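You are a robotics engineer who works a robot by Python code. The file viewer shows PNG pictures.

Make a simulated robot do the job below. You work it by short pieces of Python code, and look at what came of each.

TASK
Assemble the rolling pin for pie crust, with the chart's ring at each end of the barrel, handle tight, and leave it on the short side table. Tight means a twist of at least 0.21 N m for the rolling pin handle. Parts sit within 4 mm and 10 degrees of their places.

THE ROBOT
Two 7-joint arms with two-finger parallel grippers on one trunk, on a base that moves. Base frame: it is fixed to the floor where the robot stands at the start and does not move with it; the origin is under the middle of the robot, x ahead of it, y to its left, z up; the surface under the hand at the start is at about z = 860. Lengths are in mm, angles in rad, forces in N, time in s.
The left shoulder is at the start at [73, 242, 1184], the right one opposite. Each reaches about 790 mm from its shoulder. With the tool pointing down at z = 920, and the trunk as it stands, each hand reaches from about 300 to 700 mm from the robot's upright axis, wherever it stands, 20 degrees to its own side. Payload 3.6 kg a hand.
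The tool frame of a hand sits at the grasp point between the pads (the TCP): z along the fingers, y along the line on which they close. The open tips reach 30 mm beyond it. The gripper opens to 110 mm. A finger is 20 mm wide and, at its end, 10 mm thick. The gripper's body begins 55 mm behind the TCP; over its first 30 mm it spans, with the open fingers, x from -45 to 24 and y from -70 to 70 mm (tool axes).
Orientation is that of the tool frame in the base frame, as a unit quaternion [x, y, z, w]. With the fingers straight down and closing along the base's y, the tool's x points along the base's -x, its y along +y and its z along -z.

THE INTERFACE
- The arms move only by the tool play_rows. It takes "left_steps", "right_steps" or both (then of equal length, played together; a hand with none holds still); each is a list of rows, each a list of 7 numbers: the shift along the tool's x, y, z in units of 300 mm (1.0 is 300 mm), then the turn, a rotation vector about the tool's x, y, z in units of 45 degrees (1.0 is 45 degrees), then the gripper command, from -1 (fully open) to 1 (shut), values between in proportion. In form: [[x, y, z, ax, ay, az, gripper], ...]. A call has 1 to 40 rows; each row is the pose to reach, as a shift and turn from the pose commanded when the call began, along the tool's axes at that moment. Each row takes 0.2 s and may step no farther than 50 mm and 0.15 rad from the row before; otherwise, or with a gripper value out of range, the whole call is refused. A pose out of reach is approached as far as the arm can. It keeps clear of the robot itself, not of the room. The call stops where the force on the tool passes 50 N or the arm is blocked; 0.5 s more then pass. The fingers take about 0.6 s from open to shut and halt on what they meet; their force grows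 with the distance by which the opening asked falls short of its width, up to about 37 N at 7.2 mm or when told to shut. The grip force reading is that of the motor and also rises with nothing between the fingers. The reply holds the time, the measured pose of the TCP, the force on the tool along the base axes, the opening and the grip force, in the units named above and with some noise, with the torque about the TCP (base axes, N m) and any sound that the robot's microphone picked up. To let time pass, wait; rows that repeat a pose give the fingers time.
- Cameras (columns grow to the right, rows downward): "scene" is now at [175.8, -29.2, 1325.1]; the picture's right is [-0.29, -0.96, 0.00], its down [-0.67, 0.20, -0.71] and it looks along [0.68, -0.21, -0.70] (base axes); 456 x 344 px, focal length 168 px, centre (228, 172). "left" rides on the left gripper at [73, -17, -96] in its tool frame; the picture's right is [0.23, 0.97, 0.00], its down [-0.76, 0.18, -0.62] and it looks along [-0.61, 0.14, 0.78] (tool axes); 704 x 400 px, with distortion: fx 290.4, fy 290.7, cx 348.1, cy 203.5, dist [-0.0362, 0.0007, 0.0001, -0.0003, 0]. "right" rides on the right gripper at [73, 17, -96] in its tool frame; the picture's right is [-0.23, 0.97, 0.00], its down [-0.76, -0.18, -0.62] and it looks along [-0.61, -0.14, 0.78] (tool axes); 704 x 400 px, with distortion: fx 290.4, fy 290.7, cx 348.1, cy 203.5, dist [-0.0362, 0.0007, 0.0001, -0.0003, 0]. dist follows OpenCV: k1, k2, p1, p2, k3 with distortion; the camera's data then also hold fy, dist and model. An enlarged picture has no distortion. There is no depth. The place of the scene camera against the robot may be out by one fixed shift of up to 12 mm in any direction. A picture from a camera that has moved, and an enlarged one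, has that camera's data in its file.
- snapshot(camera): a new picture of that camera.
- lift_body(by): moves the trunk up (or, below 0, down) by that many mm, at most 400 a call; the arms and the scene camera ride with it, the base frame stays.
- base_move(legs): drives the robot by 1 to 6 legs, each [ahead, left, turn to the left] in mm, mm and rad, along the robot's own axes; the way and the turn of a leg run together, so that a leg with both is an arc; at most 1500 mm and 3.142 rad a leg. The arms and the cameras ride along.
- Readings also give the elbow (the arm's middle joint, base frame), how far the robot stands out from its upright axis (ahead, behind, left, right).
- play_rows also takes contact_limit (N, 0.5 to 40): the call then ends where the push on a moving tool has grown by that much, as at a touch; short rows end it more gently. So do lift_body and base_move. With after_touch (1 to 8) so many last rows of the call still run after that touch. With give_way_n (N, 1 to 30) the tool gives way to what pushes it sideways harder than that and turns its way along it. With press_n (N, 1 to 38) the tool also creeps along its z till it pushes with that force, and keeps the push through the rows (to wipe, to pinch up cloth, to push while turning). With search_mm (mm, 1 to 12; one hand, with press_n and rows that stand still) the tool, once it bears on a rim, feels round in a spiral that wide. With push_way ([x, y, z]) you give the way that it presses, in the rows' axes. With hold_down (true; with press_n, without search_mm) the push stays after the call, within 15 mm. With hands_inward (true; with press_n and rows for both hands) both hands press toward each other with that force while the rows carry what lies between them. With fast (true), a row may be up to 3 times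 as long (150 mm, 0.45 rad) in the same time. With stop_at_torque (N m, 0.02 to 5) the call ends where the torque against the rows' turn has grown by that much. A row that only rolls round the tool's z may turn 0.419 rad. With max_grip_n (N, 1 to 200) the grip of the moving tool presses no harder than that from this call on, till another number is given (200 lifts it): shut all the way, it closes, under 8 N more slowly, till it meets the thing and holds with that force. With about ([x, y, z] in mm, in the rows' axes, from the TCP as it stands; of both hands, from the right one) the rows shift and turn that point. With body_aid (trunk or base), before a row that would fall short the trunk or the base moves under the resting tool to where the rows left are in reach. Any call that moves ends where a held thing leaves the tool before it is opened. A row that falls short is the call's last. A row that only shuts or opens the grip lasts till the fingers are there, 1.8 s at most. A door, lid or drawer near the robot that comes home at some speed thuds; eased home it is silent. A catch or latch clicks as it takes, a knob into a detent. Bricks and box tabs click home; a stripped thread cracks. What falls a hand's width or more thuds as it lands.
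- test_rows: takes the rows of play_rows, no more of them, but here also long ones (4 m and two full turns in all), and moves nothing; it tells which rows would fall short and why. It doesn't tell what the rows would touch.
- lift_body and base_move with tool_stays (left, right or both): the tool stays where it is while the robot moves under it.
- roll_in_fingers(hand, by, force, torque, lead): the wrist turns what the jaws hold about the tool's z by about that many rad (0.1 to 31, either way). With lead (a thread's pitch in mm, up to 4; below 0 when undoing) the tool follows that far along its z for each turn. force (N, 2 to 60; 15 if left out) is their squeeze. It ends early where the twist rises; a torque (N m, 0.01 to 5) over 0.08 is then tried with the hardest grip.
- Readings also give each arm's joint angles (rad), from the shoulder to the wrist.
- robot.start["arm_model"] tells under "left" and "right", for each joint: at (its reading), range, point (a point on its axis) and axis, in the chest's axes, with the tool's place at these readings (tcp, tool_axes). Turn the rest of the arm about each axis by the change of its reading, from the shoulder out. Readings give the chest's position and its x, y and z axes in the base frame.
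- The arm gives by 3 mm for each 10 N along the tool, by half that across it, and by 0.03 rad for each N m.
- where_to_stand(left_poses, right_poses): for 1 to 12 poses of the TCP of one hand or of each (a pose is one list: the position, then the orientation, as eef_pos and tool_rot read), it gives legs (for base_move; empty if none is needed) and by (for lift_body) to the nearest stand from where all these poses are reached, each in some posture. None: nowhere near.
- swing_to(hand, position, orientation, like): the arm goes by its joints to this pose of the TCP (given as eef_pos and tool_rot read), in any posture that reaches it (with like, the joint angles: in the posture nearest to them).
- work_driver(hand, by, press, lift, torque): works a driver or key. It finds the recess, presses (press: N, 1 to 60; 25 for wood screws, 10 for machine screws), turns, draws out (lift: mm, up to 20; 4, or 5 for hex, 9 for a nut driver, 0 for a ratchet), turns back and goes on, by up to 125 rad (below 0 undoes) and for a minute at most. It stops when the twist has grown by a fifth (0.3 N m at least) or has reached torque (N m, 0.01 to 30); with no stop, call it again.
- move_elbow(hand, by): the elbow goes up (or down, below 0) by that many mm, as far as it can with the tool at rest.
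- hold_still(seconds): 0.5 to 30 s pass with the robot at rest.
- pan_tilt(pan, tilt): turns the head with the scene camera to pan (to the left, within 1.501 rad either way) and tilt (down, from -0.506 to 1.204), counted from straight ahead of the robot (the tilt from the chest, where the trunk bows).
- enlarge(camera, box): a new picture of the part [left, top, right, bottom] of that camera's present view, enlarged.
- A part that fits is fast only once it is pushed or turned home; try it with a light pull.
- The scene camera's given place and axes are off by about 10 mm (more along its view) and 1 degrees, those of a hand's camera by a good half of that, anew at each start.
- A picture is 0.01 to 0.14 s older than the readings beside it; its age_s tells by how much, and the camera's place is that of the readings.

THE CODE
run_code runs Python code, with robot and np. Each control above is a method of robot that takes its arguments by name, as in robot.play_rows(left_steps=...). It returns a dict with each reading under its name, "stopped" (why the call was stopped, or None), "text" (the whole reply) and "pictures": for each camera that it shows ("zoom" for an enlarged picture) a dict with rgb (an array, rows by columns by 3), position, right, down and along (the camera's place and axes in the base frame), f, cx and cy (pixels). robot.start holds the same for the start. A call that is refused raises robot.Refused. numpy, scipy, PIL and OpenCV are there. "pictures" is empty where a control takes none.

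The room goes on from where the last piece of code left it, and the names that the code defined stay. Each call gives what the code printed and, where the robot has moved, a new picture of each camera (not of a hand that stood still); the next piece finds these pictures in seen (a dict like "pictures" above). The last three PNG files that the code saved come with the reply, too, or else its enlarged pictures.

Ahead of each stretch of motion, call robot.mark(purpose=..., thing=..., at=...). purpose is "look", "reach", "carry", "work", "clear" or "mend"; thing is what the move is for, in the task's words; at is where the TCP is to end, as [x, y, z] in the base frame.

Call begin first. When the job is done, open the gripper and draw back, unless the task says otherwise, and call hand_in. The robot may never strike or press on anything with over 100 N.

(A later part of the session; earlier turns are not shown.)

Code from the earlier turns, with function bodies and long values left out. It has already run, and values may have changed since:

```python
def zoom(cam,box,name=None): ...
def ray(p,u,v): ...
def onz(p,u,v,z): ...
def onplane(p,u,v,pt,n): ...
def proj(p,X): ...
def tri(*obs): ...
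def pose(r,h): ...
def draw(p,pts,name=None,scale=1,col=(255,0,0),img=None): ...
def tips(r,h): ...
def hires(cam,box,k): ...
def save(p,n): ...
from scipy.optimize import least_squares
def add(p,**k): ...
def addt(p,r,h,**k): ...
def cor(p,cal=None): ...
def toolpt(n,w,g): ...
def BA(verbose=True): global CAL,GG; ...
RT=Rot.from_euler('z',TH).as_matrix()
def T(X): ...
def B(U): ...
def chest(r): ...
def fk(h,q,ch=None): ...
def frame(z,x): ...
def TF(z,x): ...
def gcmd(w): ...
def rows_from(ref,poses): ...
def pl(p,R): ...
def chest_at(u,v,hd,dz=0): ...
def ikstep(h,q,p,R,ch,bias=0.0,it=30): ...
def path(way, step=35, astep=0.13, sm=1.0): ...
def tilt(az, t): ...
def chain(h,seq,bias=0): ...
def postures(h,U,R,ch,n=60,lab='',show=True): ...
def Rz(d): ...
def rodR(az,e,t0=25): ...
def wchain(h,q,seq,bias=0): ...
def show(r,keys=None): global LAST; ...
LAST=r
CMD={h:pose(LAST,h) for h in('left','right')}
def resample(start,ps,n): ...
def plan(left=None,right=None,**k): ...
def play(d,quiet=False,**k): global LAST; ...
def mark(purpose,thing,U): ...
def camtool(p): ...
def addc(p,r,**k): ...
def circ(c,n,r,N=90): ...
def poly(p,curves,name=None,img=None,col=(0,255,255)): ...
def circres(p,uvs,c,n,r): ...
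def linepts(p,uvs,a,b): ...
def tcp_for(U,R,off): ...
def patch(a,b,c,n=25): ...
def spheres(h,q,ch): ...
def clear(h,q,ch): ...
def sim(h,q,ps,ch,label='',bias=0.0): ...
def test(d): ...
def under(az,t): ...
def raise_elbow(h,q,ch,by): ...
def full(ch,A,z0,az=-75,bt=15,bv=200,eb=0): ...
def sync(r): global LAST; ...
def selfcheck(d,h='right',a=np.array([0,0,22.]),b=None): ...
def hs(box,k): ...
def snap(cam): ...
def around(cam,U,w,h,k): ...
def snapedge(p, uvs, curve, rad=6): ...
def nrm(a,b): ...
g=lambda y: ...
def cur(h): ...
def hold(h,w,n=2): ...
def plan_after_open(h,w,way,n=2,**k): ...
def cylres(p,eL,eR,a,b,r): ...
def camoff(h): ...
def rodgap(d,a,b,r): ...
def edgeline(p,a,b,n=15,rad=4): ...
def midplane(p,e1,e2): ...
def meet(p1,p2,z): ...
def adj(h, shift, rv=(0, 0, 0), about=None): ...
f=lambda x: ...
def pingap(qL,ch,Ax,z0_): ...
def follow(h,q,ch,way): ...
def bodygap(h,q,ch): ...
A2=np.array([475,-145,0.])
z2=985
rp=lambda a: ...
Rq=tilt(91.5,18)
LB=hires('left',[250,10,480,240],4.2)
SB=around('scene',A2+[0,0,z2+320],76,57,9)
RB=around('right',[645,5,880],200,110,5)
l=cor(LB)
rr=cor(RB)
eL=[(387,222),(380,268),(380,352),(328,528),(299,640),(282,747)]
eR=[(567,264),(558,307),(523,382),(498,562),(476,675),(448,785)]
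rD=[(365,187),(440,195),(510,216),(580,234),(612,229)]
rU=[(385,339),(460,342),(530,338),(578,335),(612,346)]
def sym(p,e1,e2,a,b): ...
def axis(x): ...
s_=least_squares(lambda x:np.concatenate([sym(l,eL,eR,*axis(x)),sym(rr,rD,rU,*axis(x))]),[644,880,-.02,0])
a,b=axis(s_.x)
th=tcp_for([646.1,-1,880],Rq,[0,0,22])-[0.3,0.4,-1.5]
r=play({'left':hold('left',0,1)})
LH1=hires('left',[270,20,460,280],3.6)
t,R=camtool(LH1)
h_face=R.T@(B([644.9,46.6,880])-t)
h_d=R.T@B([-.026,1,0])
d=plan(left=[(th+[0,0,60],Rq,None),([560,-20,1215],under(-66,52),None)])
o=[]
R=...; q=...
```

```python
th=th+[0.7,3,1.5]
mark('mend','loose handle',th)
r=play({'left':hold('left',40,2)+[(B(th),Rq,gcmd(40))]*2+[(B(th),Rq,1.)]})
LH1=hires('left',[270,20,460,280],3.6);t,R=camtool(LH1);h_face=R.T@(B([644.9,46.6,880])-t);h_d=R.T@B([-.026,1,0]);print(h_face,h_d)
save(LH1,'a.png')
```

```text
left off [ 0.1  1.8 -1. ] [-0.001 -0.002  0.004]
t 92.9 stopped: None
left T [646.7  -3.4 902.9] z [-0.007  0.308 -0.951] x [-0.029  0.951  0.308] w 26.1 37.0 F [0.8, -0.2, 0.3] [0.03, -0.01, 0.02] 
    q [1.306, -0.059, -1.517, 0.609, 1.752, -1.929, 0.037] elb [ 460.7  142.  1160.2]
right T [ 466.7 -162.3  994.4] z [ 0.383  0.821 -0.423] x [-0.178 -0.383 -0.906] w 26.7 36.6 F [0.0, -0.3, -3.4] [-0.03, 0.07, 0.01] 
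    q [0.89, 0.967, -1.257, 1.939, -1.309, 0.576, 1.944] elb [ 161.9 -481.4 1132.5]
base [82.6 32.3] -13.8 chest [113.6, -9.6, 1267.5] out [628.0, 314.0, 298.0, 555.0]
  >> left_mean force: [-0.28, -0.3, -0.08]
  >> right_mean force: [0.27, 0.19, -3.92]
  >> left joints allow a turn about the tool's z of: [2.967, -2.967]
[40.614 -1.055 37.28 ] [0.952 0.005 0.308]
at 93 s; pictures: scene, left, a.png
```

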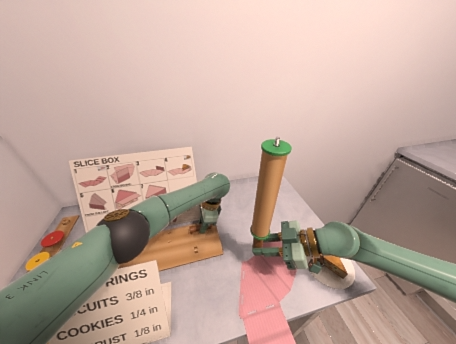

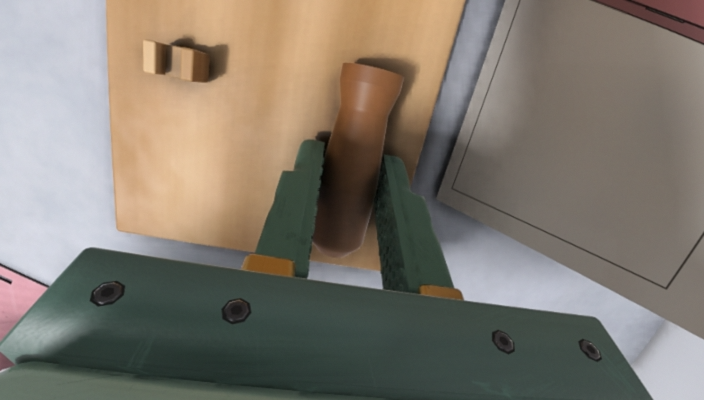

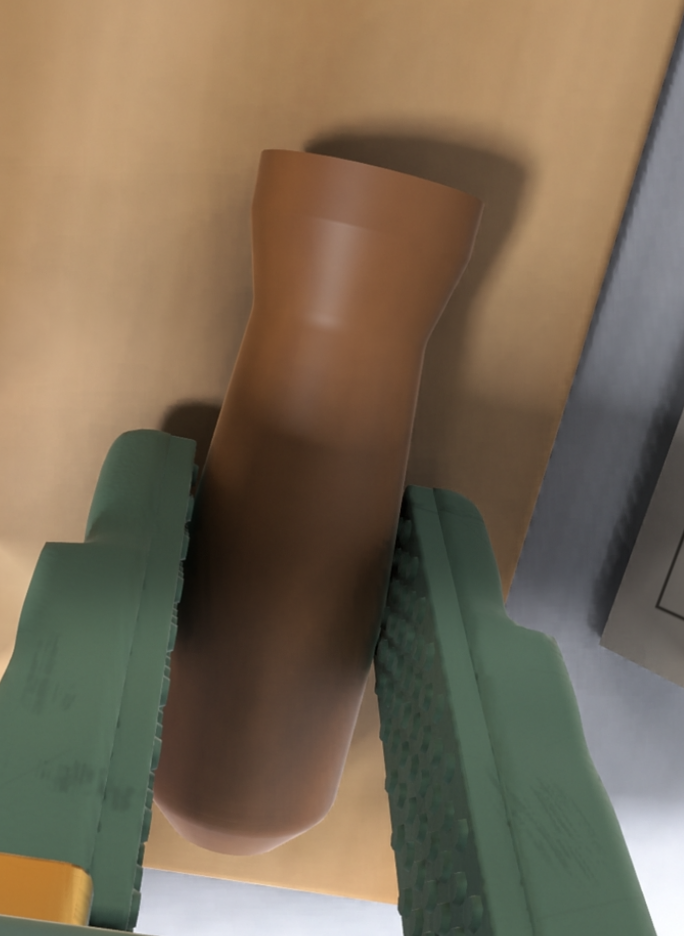

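```python
h_face=np.array([40.6,0,37.3]);AZ0=-55;RH0=under(AZ0,72);tipz=z2+331.5
tgt=tcp_for(A2+[0,-2,tipz+18],RH0,h_face)
mark('carry','loose handle onto the thread',tgt)
r=play(plan(left=[(th+[0,0,60],Rq,None),([560,-20,1215],under(-66,52),None)]),quiet=True)
keep=CMD['right']
r=robot.lift_body(by=140,tool_stays='right');sync(r);show(r)
d=plan(left=[(tgt+[10,25,20],RH0,None),(tgt,RH0,None)],step=25);test(d)
q=np.array(LAST['left_joint angles']);o=[]
for p,R,_ in d['left']: q=ikstep('left',q,p,R,chest(LAST))[0];o.append((bodygap('left',q,chest(LAST)),(T(p+R@h_face)-A2-[0,0,tipz]).round().tolist()))
print(o)
```

```text
left off [-1.7  0.5 -0.7] [ 0.003 -0.007  0.004]
t 99.1 stopped: None
left T [ 559.4  -19.6 1352.9] z [ 0.325 -0.718 -0.616] x [-0.247  0.564 -0.788] w 26.1 36.8 F [0.7, 0.9, -0.6] [0.01, 0.0, -0.01] 
    q [1.381, 0.71, -1.101, 2.025, 1.597, -1.279, 0.738] elb [ 451.7  383.4 1367.8]
right T [ 466.3 -161.3  993.5] z [ 0.383  0.821 -0.423] x [-0.179 -0.384 -0.906] w 26.7 36.8 F [0.3, 0.3, -4.7] [-0.03, -0.02, -0.01] 
    q [0.579, 0.696, -1.145, 1.429, -1.126, 0.717, 1.342] elb [ 148.1 -415.  1198.2]
base [82.6 32.3] -13.8 chest [94.1, 3.3, 1409.0] out [515.0, 314.0, 498.0, 498.0]
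left  11 err 0.001 m 0.25 dq 0.15 [ 1.33  0.33 -1.21  2.25  0.9  -1.57  1.53] elb [ 470.  266. 1340.] {}
every row is in reach
[(115, [86.0, 121.0, -18.0]), (109, [82.0, 115.0, -15.0]), (96, [72.0, 103.0, -9.0]), (78, [59.0, 86.0, 1.0]), (62, [45.0, 68.0, 11.0]), (48, [31.0, 50.0, 21.0]), (36, [19.0, 32.0, 28.0]), (29, [8.0, 16.0, 28.0]), (26, [3.0, 4.0, 22.0]), (25, [0.0, -1.0, 19.0]), (25, [0.0, -2.0, 18.0])]
at 99 s; pictures: scene, left
```

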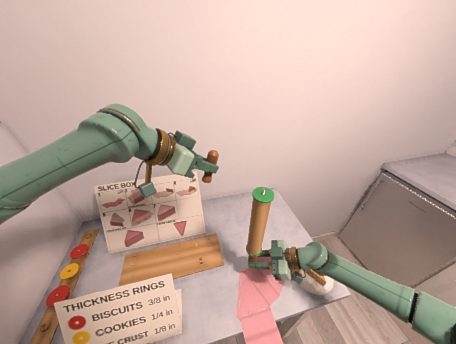

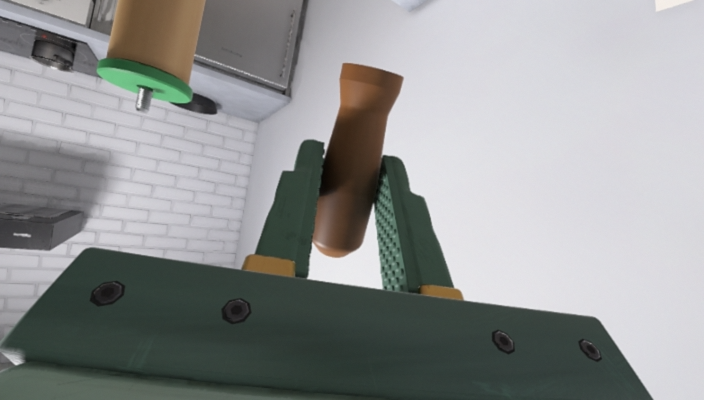

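```python
SA=around('scene',A2+[0,0,tipz],50,40,12);save(SA,'a.png')
LA3=around('left',A2+[0,0,tipz],120,100,5);save(LA3,'b.png')
ch3=chest(LAST)
rp=lambda a:(tcp_for(A2+[0,0,z2],rodR(a,90),[0,0,21]),rodR(a,90))
hp=lambda az,dz=0:(tcp_for(A2+[0,0,tipz+dz],under(az,72),h_face),under(az,72))
qR=wchain('right',LAST['right_joint angles'],[('pre',ch3,[rp(40),rp(15)])]);print(bodygap('right',qR,ch3))
wchain('right',qR,[('tw',ch3,[rp(a) for a in(40,65,85,105)])])
q=wchain('left',LAST['left_joint angles'],[('pre',ch3,[hp(-78,18)]),('tw',ch3,[hp(a) for a in(-100,-120,-138)])])
wchain('left',q,[('regrip',ch3,[(tcp_for(A2+[0,0,tipz+50],under(-138,36),[0,0,15]),under(-138,36)),(A2+[0,0,tipz+75],under(-138,0))])]);
```

```text
right pre 11 err 0.000 m 0.68 dq 0.37 [ 0.75  0.69 -1.73  1.83 -0.42 -0.94  2.  ] elb [ 171. -418. 1213.] {}
86
right tw 17 err 1.195 m 0.00 dq 0.71 [ 1.53  0.2  -2.57  1.14 -2.07 -1.27  3.  ] elb [ 336. -324. 1364.] {}
left pre 8 err 0.001 m 0.38 dq 0.10 [ 1.22  0.47 -1.05  2.13  1.2  -1.03  0.78] elb [ 460.  314. 1318.] {}
left tw 13 err 0.001 m 0.06 dq 0.29 [ 1.29  0.14 -0.92  1.14  2.8  -1.84 -0.57] elb [ 464.  212. 1332.] {}
left regrip 14 err 0.001 m 0.07 dq 0.09 [ 2.01 -0.11 -1.59  1.11  2.69 -2.1  -0.22] elb [ 422.  135. 1534.] {}
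at 99 s; pictures: a.png, b.png
```

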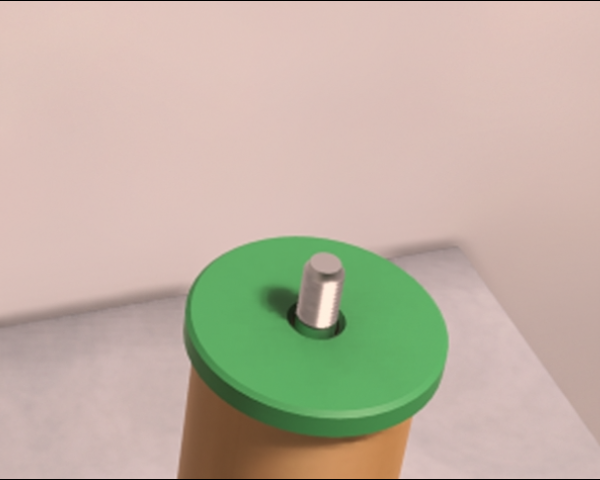

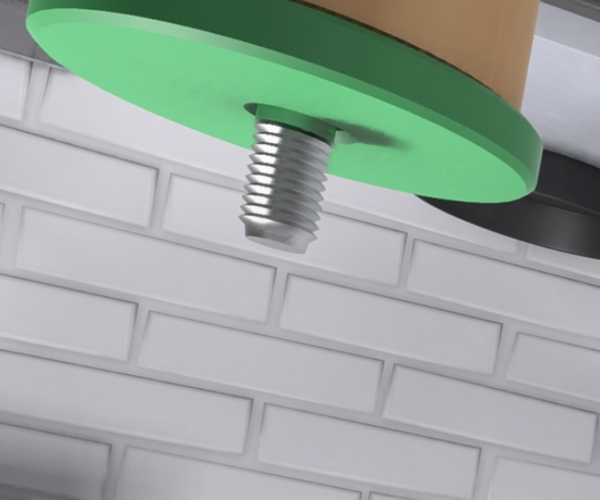

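```python
tip,e=tri((cor(LA3),276,243),(cor(SA),325,264));TIP=RT.T@tip;print(TIP,e)
AZ0=-75;RH0=under(AZ0,72);tgt=tcp_for(TIP+[1.5,0,16],RH0,h_face)
d=plan(left=[(tgt+[12,25,18],RH0,None),(tgt,RH0,None)],step=25);test(d)
r=play(d)
SA=around('scene',TIP+[0,0,25],64,76,12);save(SA,'a.png')
LA4=hires('left',[270,0,480,280],3.6);save(LA4,'b.png')
SB=hs([200,130,330,290],6);save(SB,'c.png')
```

```text
[ 473.612 -147.865 1315.322] [1.4, 1.4]
left  11 err 0.000 m 0.35 dq 0.08 [ 1.22  0.45 -1.06  2.15  1.12 -1.08  0.88] elb [ 460.  307. 1315.] {}
every row is in reach
left off [-0.7  0.   3.3] [ 0.001  0.002 -0.   ]
t 101.4 stopped: None
left T [ 468.4 -125.7 1384.8] z [ 0.245 -0.919 -0.31 ] x [-0.082  0.299 -0.951] w 26.1 37.1 F [-0.8, -0.2, -0.3] [0.01, 0.0, 0.0] 
    q [1.229, 0.445, -1.061, 2.154, 1.119, -1.091, 0.897] elb [ 462.2  304.8 1320.2]
right T [ 465.2 -161.7  995.4] z [ 0.383  0.821 -0.423] x [-0.178 -0.383 -0.906] w 26.7 36.7 F [0.3, -0.4, -4.1] [-0.06, 0.04, 0.04] 
    q [0.581, 0.698, -1.147, 1.435, -1.127, 0.716, 1.347] elb [ 149.9 -417.3 1199.3]
base [82.6 32.3] -13.8 chest [93.9, 3.1, 1409.0] out [469.0, 314.0, 423.0, 498.0]
  >> left joints allow a turn about the tool's z of: [6.283, -2.443]
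at 101 s; pictures: scene, left, a.png, b.png, c.png
```

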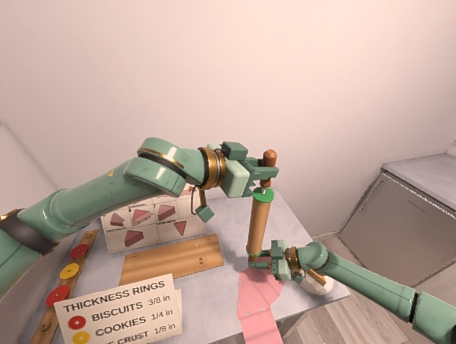

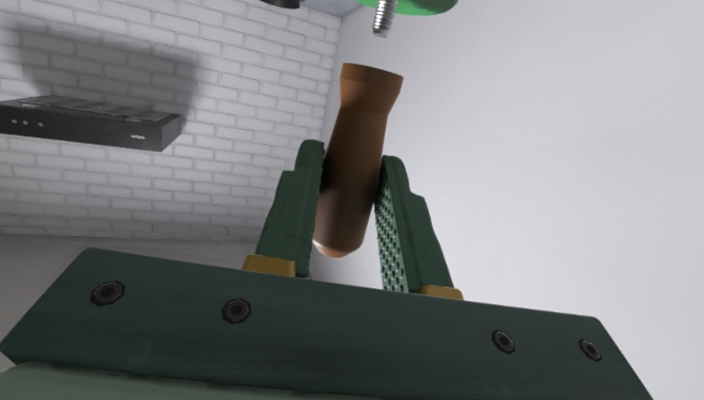

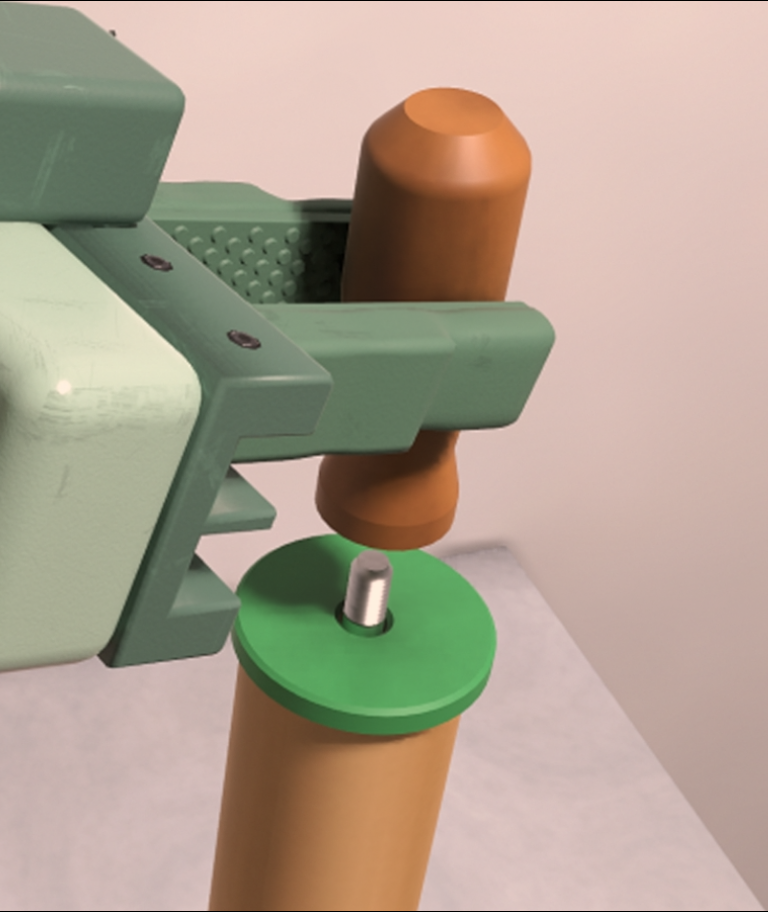

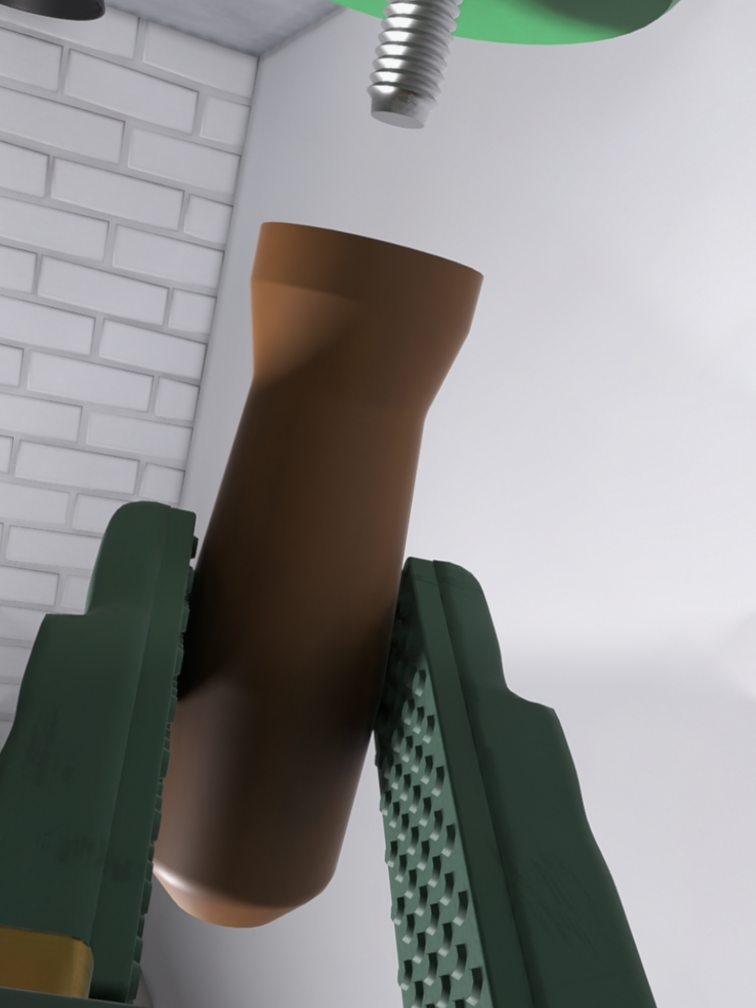

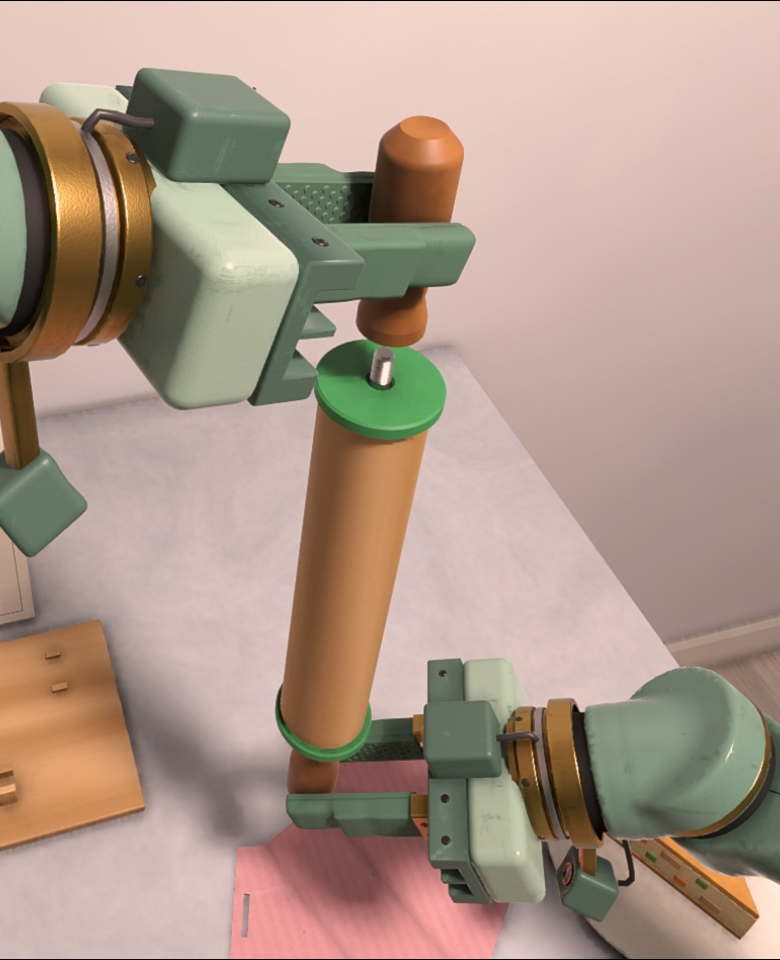

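```python
l=cor(LA4);s=cor(SA)
tip,e=tri((l,398,119),(s,373,562));print('tip',T(tip),e)
# shift the scene camera so both agree on the tip
o,dd=ray(s,373,562);o2,d2=ray(l,398,119);tipL=o2+d2*((tip-o2)@d2);s=dict(s);s['position']=s['position']+(tipL-(o+dd*((tipL-o)@dd)));tip=tipL
eL=[(262,224),(251,281),(253,376),(205,540),(154,862)];eR=[(484,276),(470,333),(427,412),(404,565),(333,880)]
face=[(316,505),(330,528),(360,545),(396,551),(430,545),(453,523)];butt=[(405,106),(420,92),(447,87),(485,96),(504,115),(490,131),(460,135),(425,127)]
def hres(x):
    a=B(x[:3]);b=nrm(*x[3:5])
    return np.concatenate([sym(l,eL,eR,a,b)*4*np.array([1,1,1,.3,1]),(linepts(l,[eL[0],eR[0]],a,b)[:,0])*4,circres(s,face,a,b,x[5]),circres(s,butt,a+b*x[6],b,x[7]),[(x[5]-12.8)*5],(np.abs(linepts(l,[eL[0],eR[0],eL[1],eR[1]],a,b)[:,1])-x[5])*2,(linepts(s,[(362,140)],a,b)[:,1]+linepts(s,[(531,165)],a,b)[:,1])*3])
x=least_squares(hres,[475,-148,1333,0,0,12.8,87,7.3]).x
face=snapedge(s,face,circ(B(x[:3]),nrm(*x[3:5]),x[5],360),3)
s_=least_squares(hres,x);x=s_.x;print(x,s_.fun.round(1));dd=RT.T@tip-x[:3];print('tip-face',dd)
t,R=camtool(LA4);h_face2=R.T@(B(x[:3])-t);h_up=R.T@nrm(*x[3:5]);print(h_face2,h_up)
sb=cor(SB);mB=midplane(sb,[(318,415),(283,700)],[(426,440),(365,718)]);n_=RT.T@mB[1];print('pin plane normal',n_,'lean along it',-n_[2]/np.linalg.norm(n_[:2]))
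t,R=camtool(snap('right'));g=t+R@[0,0,20.5];print('grip',T(g),'dir',RT.T@(tip-g)/331)
print('rod dia at tip',linepts(l,[(367,92),(437,101)],tip,np.array([0,0,1.])))
```

```text
tip [ 472.7 -147.  1316.4] [1.2, 1.2]
[ 474.361 -147.577 1330.525    0.027   -0.021   12.851   84.612    8.2  ] [-0.8 -0.3  2.   1.4 -0.9 -1.2  0.6  0.3  0.1 -0.  -0.3 -0.6  0.1 -1.  -0.7  1.3  0.7 -0.2  0.2  0.8  0.5  0.3 -0.   0.4  0.2  0.4 -1. ]
tip-face [ -0.739   0.725 -13.289]
[43.238  0.285 37.642] [-0.959  0.016 -0.282]
pin plane normal [0.492 0.87  0.001] lean along it -0.001030537321322866
grip [ 473.5 -144.6  985.1] dir [ 0.    -0.007  1.003]
rod dia at tip [[-1.793  3.915]
 [-2.488 -3.693]]
at 101 s; pictures: none, as the robot has not moved
```

```python
def edgepts(p,a,b,n=8,rad=5):
    e=edgeline(p,a,b,n,rad);return [e[0]+t*(e[1]-e[0]) for t in(0.1,0.5,0.9)]
segL=[((261,230),(252,276)),((251,290),(253,368)),((250,386),(203,545))];segR=[((483,281),(471,328)),((466,341),(431,404)),((425,424),(405,555))]
PLs=[edgepts(l,*g) for g in segL];PRs=[edgepts(l,*g) for g in segR]
PLs.append(edgepts(l,(158,880),(190,910)));PRs.append(edgepts(l,(320,894),(280,916)))
SL=[edgepts(s,(360,160),(344,280))];SR=[edgepts(s,(529,180),(505,295))]
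def symseg(p,L,R_,a,b):
    out=[]
    for l_,r_ in zip(L,R_):
        A_=linepts(p,l_,a,b);B_=linepts(p,r_,a,b);f=np.polyfit(B_[:,0],B_[:,1],1);out+=list((A_[:,1]+np.polyval(f,A_[:,0]))/np.hypot(1,f[0]))
    return np.array(out)
def hres2(x):
    a=B(x[:3]);b=nrm(*x[3:5])
    return np.concatenate([symseg(l,PLs,PRs,a,b)*4,symseg(s,SL,SR,a,b)*3,(linepts(l,[eL[0],eR[0]],a,b)[:,0])*4,circres(s,face,a,b,x[5]),circres(s,butt,a+b*x[6],b,x[7]),circres(l,[(238,927),(215,923),(265,923)],a+b*x[6],b,x[7])*.7,(np.abs(linepts(l,PLs[0]+PRs[0],a,b)[:,1])-x[5])*3])
s_=least_squares(hres2,x);x2=s_.x;print(x2,s_.fun.round(1));print('tip-face',RT.T@tip-x2[:3]);t,R=camtool(LA4);print(R.T@(B(x2[:3])-t),R.T@nrm(*x2[3:5]))
a=B(x2[:3]);b=nrm(*x2[3:5]);prof=[(0,x2[5]),(5.7,x2[5]),(16,10.4),(42,13),(59,14),(77,13.6),(x2[6],x2[7])]
poly(l,[circ(a+b*z,b,r_) for z,r_ in prof]+[np.array([a-b*30,a+b*90])],'a.png');poly(s,[circ(a+b*z,b,r_) for z,r_ in prof]+[np.array([a-b*30,a+b*90])],'b.png');
```

```text
[ 474.317 -147.53  1330.734    0.005   -0.011   12.847   85.4      7.952] [-0.1 -0.1 -0.  -0.   0.   0.1  0.5  0.6  0.8  1.7  0.9  0.1 -1.3 -1.3 -1.3 -1.1 -0.9  0.4 -0.1 -0.6 -0.9 -0.7  0.3  0.9  0.1  1.4  0.8  0.3 -0.5 -0.2  0.
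  1.   1.1  1.6  0.3  0.3  0.3  0.3  0.3  0.3]
tip-face [ -0.695   0.679 -13.497]
[43.058  0.254 37.524] [-0.955 -0.002 -0.297]
at 101 s; pictures: a.png, b.png
```

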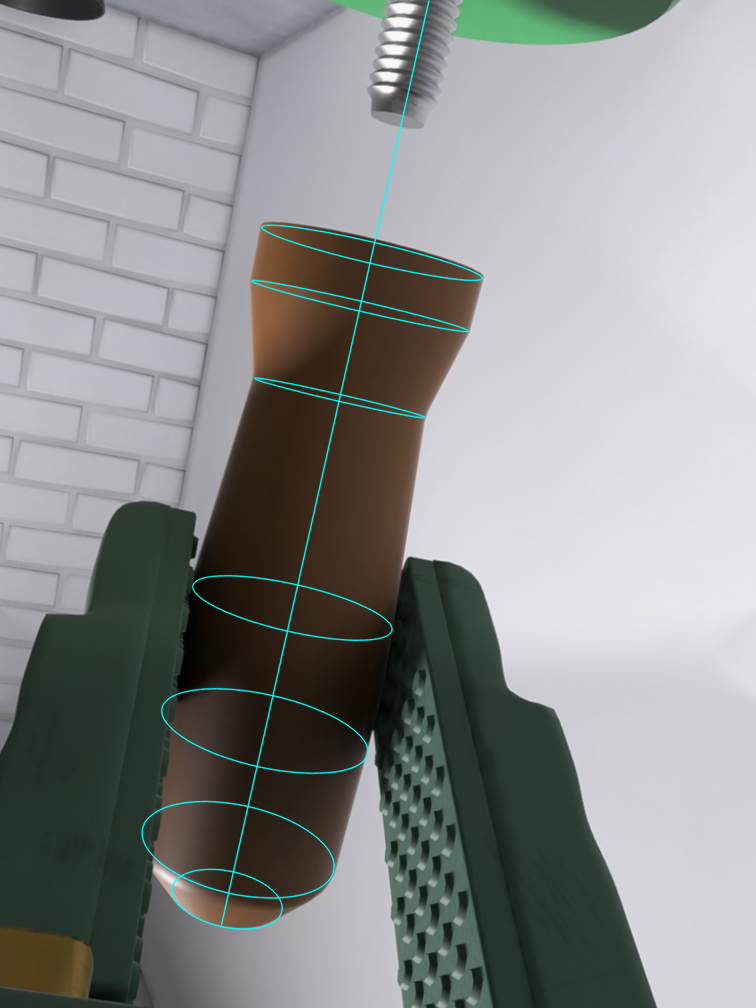

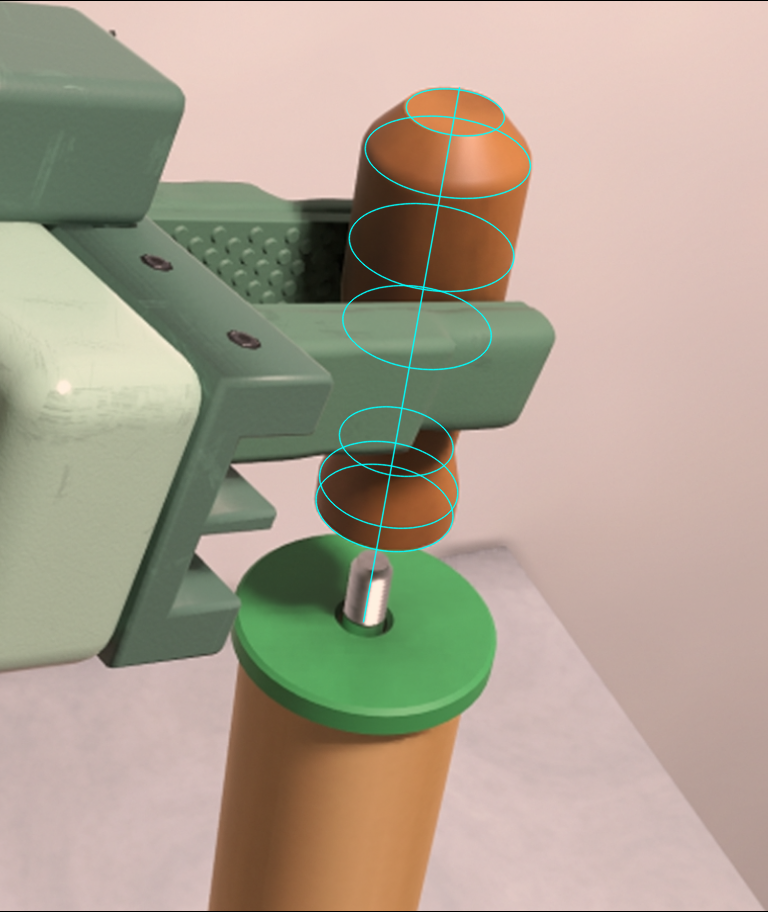

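```python
TIP=RT.T@tip;HF=x2[:3].copy();hf_cmd=CMD['left'][1].T@(B(HF)-CMD['left'][0]);print(hf_cmd,camoff('left'),camoff('right'))
c=cur('left')+[-0.7,0.7,0]
ps=[(B(c+[0,0,-z]),RH0,1.) for z in(2,6,10,12,13,14,15,16,17,18,19,20)]
mark('carry','loose handle onto the thread',c+[0,0,-17])
z_before=LAST['left_eef_pos'][2]
r=play({'left':ps},contact_limit=2.0);print(z_before-r['left_eef_pos'][2])
LB=hires('left',[320,0,440,120],6);save(LB,'a.png')
SA2=around('scene',TIP+[0,0,25],64,76,9);save(SA2,'b.png')
```

```text
[41.323 -0.681 36.979] [-0.738 -0.183  1.805] [-0.603 -0.16   0.296]
left off [-0.2 -0.1  2.1] [-0.     0.002 -0.003]
t 104.1 stopped: None
left T [ 468.2 -125.1 1363.6] z [ 0.243 -0.92  -0.309] x [-0.08   0.298 -0.951] w 26.1 37.1 F [-0.4, 0.4, -0.4] [0.03, -0.01, 0.0] 
    q [1.173, 0.456, -1.077, 2.164, 1.063, -1.061, 0.876] elb [ 454.2  307.7 1300.7]
right T [ 465.1 -161.5  995.4] z [ 0.383  0.821 -0.423] x [-0.178 -0.383 -0.906] w 26.7 37.2 F [0.1, 0.2, -4.1] [-0.02, 0.04, 0.0] 
    q [0.581, 0.698, -1.147, 1.435, -1.127, 0.716, 1.347] elb [ 149.9 -417.3 1199.3]
base [82.6 32.3] -13.8 chest [94.0, 3.4, 1409.0] out [468.0, 314.0, 426.0, 498.0]
  >> left joints allow a turn about the tool's z of: [6.283, -2.443]
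21.200000000000045
at 104 s; pictures: scene, left, a.png, b.png
```

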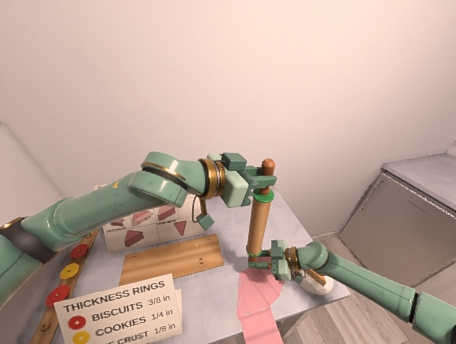

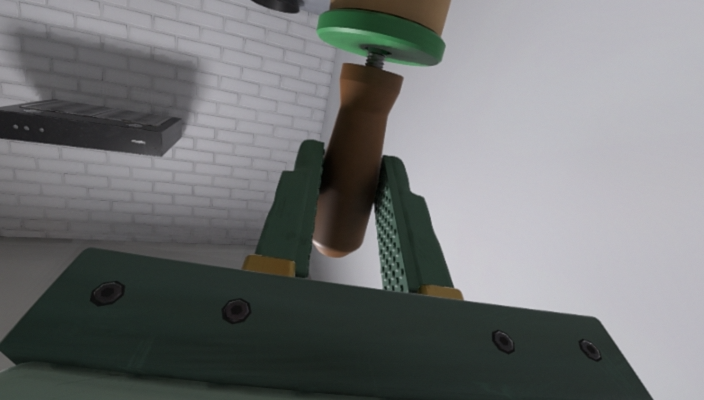

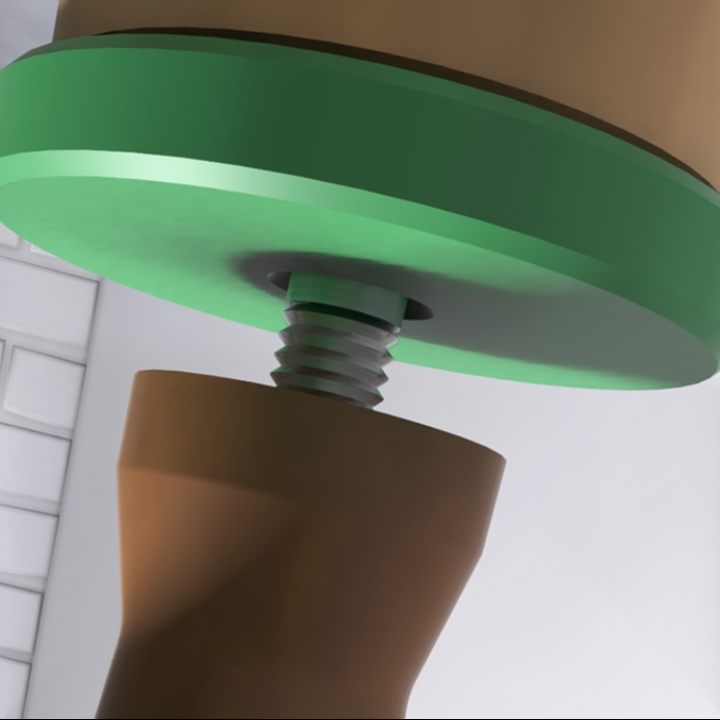

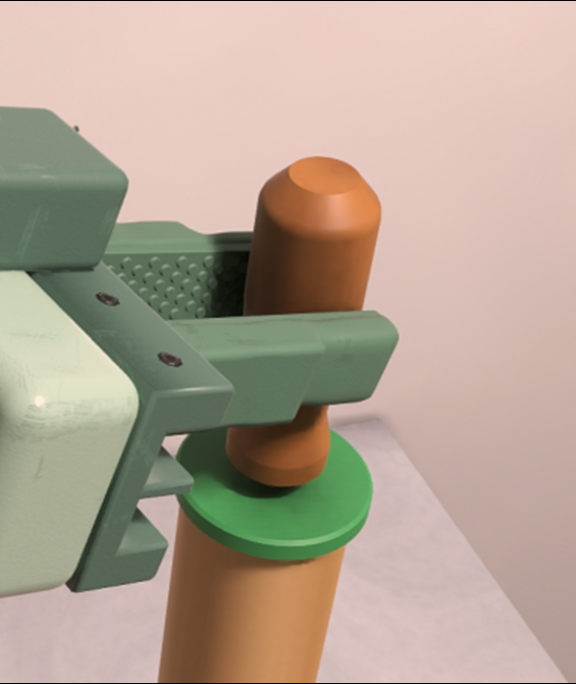

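```python
c=cur('left');z_before=LAST['left_eef_pos'][2]
ps=[(B(c+[0,0,-z]),RH0,1.) for z in np.arange(0.8,8.1,0.8)]
r=play({'left':ps},contact_limit=2.0);print(z_before-r['left_eef_pos'][2])
LB=hires('left',[320,0,440,120],6);save(LB,'a.png')
```

```text
left RESYNC left off [-2.8 -1.   7. ] [-0.002  0.002 -0.   ]
t 106.0 stopped: stopped in row 7 (left hand): the force on the tool changed by as much as was asked; the commanded pose now lies on the row's line, as far along as the tool got
left T [ 465.7 -126.  1360.5] z [ 0.245 -0.919 -0.308] x [-0.082  0.297 -0.951] w 26.1 36.7 F [-0.4, -1.1, -2.2] [0.01, 0.01, 0.01] 
    q [1.164, 0.454, -1.08, 2.166, 1.052, -1.059, 0.878] elb [ 452.7  313.2 1298.8]
right T [ 464.8 -161.7  994.9] z [ 0.386  0.821 -0.421] x [-0.177 -0.382 -0.907] w 26.7 36.9 F [0.8, 0.4, -3.3] [-0.04, 0.03, 0.03] 
    q [0.578, 0.698, -1.145, 1.433, -1.126, 0.716, 1.344] elb [ 148.4 -412.7 1194.8]
base [82.6 32.3] -13.8 chest [94.0, 3.2, 1409.0] out [468.0, 314.0, 425.0, 498.0]
  >> left joints allow a turn about the tool's z of: [6.283, -2.443]
  >> stopped in row 7 (left hand): the force on the tool changed by as much as was asked; the commanded pose now lies on the row's line, as far along as the tool got
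3.099999999999909
at 106 s; pictures: scene, left, a.png
```

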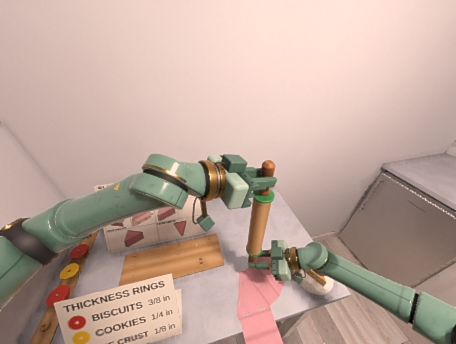

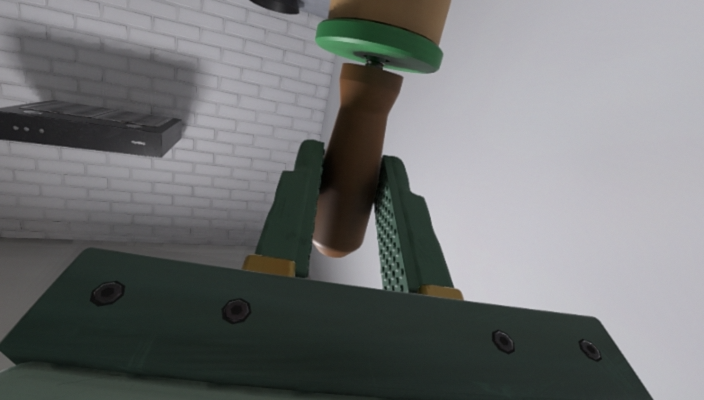

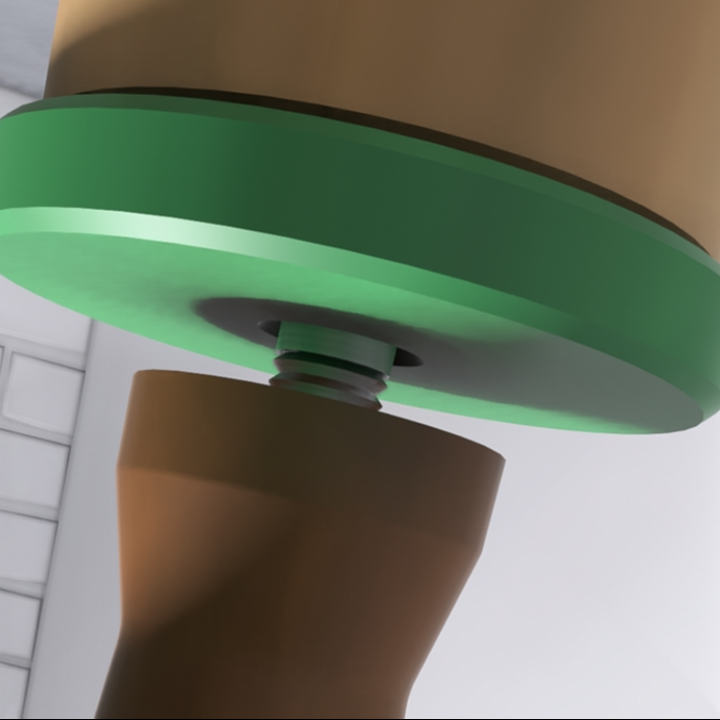

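```python
l=cor(LB);fc=CMD['left'][0]+CMD['left'][1]@hf_cmd;t,R=camtool(LB);hfT=camtool(LA4)[1].T@(B(HF)-camtool(LA4)[0]);FC=RT.T@(t+R@hfT);print(FC,camoff('left'),TIP)
AX=np.array([473.3,-147,FC[2]])
way=[(tcp_for(AX+[0,0,52],under(-75,45),[0,0,17]),under(-75,45),48),(tcp_for(AX+[0,0,58],under(-75,20),[0,0,8]),under(-75,20),48),(AX+[1,0,66],under(-75,0),44)]
d=plan_after_open('left',48,way,n=2);test(d)
for p,R,_ in d['left']: print((R.T@(B(AX+[0,0,85])-p)).round(),end=' ')
```

```text
[ 473.697 -148.067 1308.237] [ 2.234 -0.401  0.265] [ 473.622 -146.852 1317.236]
left  16 err 0.001 m 0.25 dq 0.17 [ 1.94 -0.1  -1.53  1.14  2.62 -2.12  0.93] elb [ 430.  135. 1514.] {}
every row is in reach
[-38.   2.  11.] [-38.   2.  11.] [-38.   2.  11.] [-37.   2.   9.] [-35.   1.   5.] [-31.   1.   0.] [-27.   0.  -4.] [-23.   0.  -8.] [-19.   0. -11.] [-15.  -0. -15.] [-11.  -0. -17.] [ -7.  -0. -18.] [ -3.  -1. -19.] [ -1.  -1. -19.] [  0.  -1. -19.] [  0.  -1. -19.]
at 106 s; pictures: scene
```

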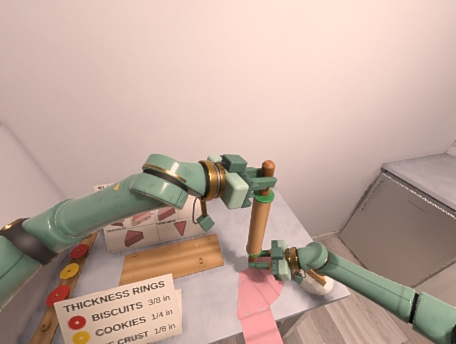

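```python
CMD['left']=(B([c[0],c[1],1358.6]),RH0)
way[-1]=(AX+[1.2,-0.2,65],under(-75,0),44)
d=plan_after_open('left',48,way,n=2)
mark('reach','loose handle, from its end',AX+[0,0,66])
r=play(d)
LB=hires('left',[260,20,480,290],3.6);save(LB,'a.png')
SA2=around('scene',TIP+[0,0,25],76,90,10);save(SA2,'b.png')
```

```text
left off [-2.1 -2.3  0.1] [ 0.     0.    -0.002]
t 110.0 stopped: None
left T [ 472.4 -149.5 1373.3] z [ 0.  0. -1.] x [-0.257  0.967  0.   ] w 45.2 0.0 F [-0.9, -0.7, 0.5] [-0.01, 0.02, -0.02] 
    q [1.943, -0.112, -1.536, 1.134, 2.618, -2.119, 0.93] elb [ 428.9  130.8 1513.8]
right T [ 465.  -162.2  994.9] z [ 0.383  0.821 -0.423] x [-0.178 -0.383 -0.906] w 26.7 36.9 F [-0.5, 0.3, -4.0] [-0.07, 0.07, -0.01] 
    q [0.579, 0.698, -1.147, 1.433, -1.127, 0.716, 1.346] elb [ 150.  -418.2 1196.7]
base [82.6 32.3] -13.8 chest [93.8, 3.0, 1409.0] out [486.0, 314.0, 300.0, 498.0]
  >> left joints allow a turn about the tool's z of: [4.538, -2.269]
at 110 s; pictures: scene, left, a.png, b.png
```

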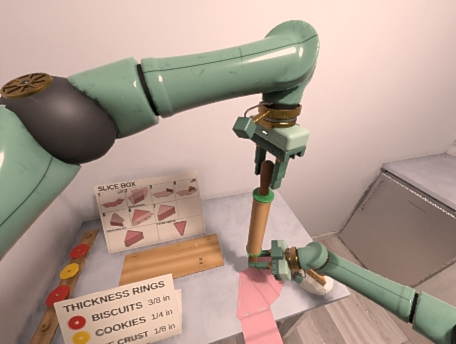

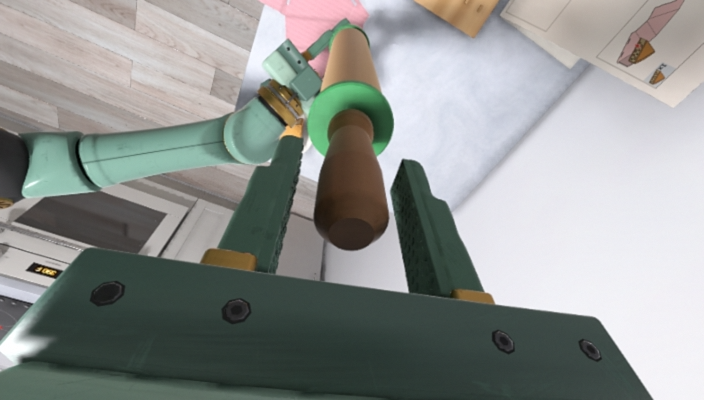

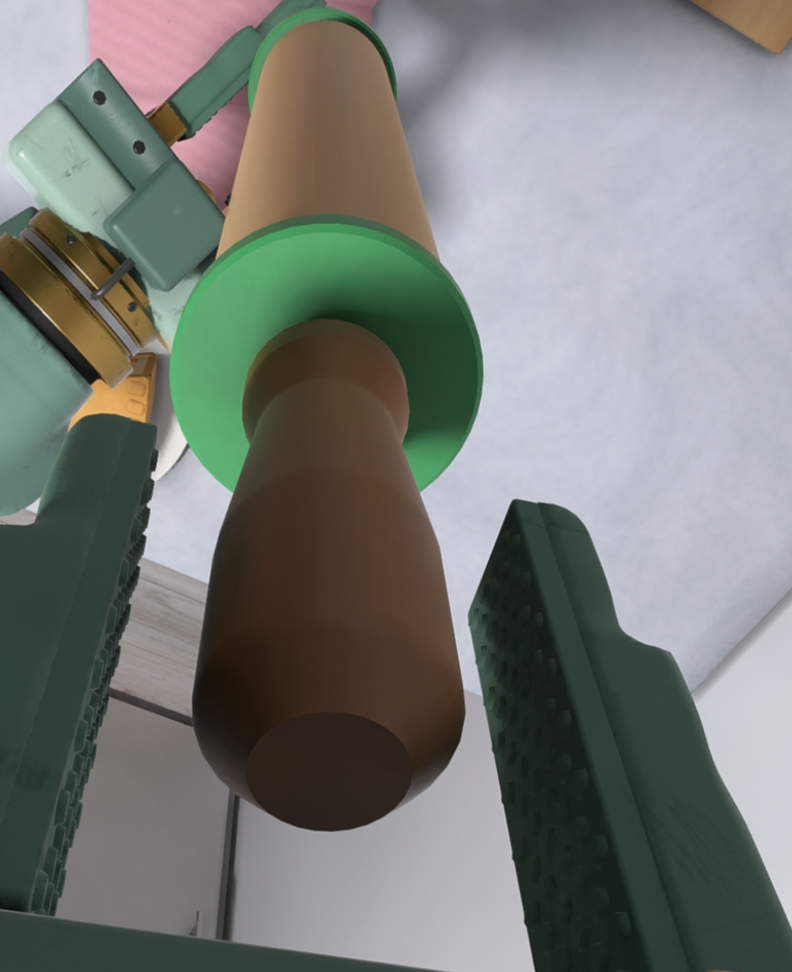

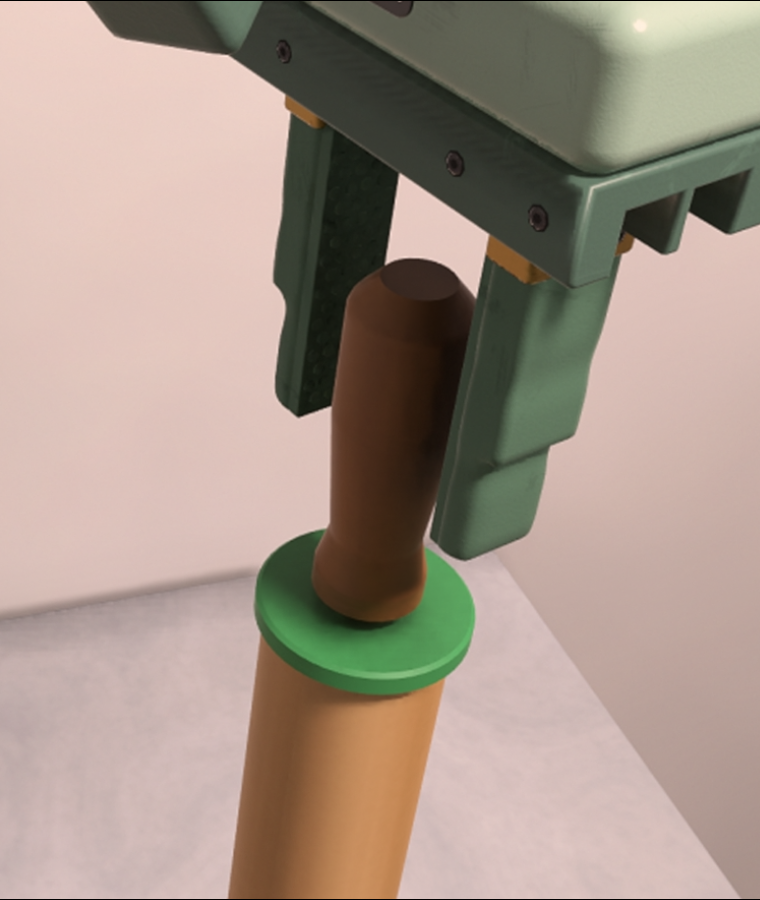

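```python
l=cor(LB);s=cor(SA2);t,R=camtool(LB)
bL=[(247,772),(270,730),(330,712),(390,730),(412,768),(392,810),(332,831),(272,815)];bS=[(380,278),(395,262),(420,258),(448,267),(459,283),(445,297),(420,300),(393,292)]
rL=[(174,370),(205,290),(260,240),(330,224),(400,243),(455,300),(478,380),(450,462),(200,450)]
x=least_squares(lambda x:circres(l,bL,B(x),[0,0,1],7.95),[473,-147,1393]).x;print('butt by size',x,R.T@(B(x)-t))
X,e=tri((l,*proj(l,B(x))),(s,419.5,279));print('butt tri',T(X),e,R.T@(X-t))
for zz in(1391.5,1393.5): X=onz(l,*proj(l,B(x)),zz);print(zz,R.T@(X-t))
x=least_squares(lambda x:circres(l,rL,B(x),[0,0,1],24.68),[473,-147,1302]).x;print('ring by size',x,R.T@(B(x)-t))
print(camoff('left'))
print('scene: fingers', [proj(s,t+R@toolpt(n,45.2,GG)).round().tolist() for n in('fpp','fmp')])
```

```text
butt by size [ 473.68  -145.637 1390.81 ] [  2.285   0.163 -18.014]
butt tri [ 475.7 -149.8 1387. ] [0.7, 0.7] [ -2.281   1.039 -14.23 ]
1391.5 [  2.948   0.004 -18.704]
1393.5 [  4.86   -0.453 -20.704]
ring by size [ 473.734 -144.937 1301.483] [ 2.904  0.231 71.314]
[-0.36  -0.671 -0.443]
scene: fingers [[285.0, 412.0], [417.0, 531.0]]
at 110 s; pictures: none, as the robot has not moved
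```

```python
c=cur('left')+RT.T@CMD['left'][1]@np.array([2.3,0.2,0])
r=play({'left':[(B(c),CMD['left'][1],gcmd(36))]},quiet=True)
mark('work','rolling pin handle',c+[0,0,-4])
r=robot.roll_in_fingers(hand='left',by=25,force=15,torque=0.3,lead=1.5);sync(r);show(r)
SA3=around('scene',TIP+[0,0,25],76,90,10);save(SA3,'b.png')
```

```text
left off [-1.8 -1.2  1.2] [ 0.003  0.001 -0.002]
t 163.4 stopped: None
left T [ 475.9 -144.4 1373.1] z [-0.003 -0.003 -1.   ] x [ 0.368 -0.93   0.001] w 42.0 0.1 F [-0.3, 1.0, -0.7] [0.02, 0.02, 0.0] 
    q [1.747, -0.126, -1.243, 1.154, 2.546, -2.457, -1.833] elb [ 440.7  127.5 1465.5]
right T [ 464.8 -161.5  993.1] z [ 0.382  0.822 -0.423] x [-0.176 -0.384 -0.906] w 26.7 37.2 F [0.4, -0.2, -4.0] [-0.07, 0.07, -0.01] 
    q [0.576, 0.693, -1.143, 1.424, -1.124, 0.719, 1.335] elb [ 144.2 -413.7 1193.7]
base [82.6 32.3] -13.8 chest [95.1, 4.6, 1410.4] out [510.0, 314.0, 301.0, 497.0]
  >> left_mean force: [0.1, 0.09, 0.08]
  >> right_mean force: [0.12, -0.49, -4.75]
  >> fingers rolled: 24.993
  >> strokes: 9
at 163 s; pictures: scene, left, b.png
```

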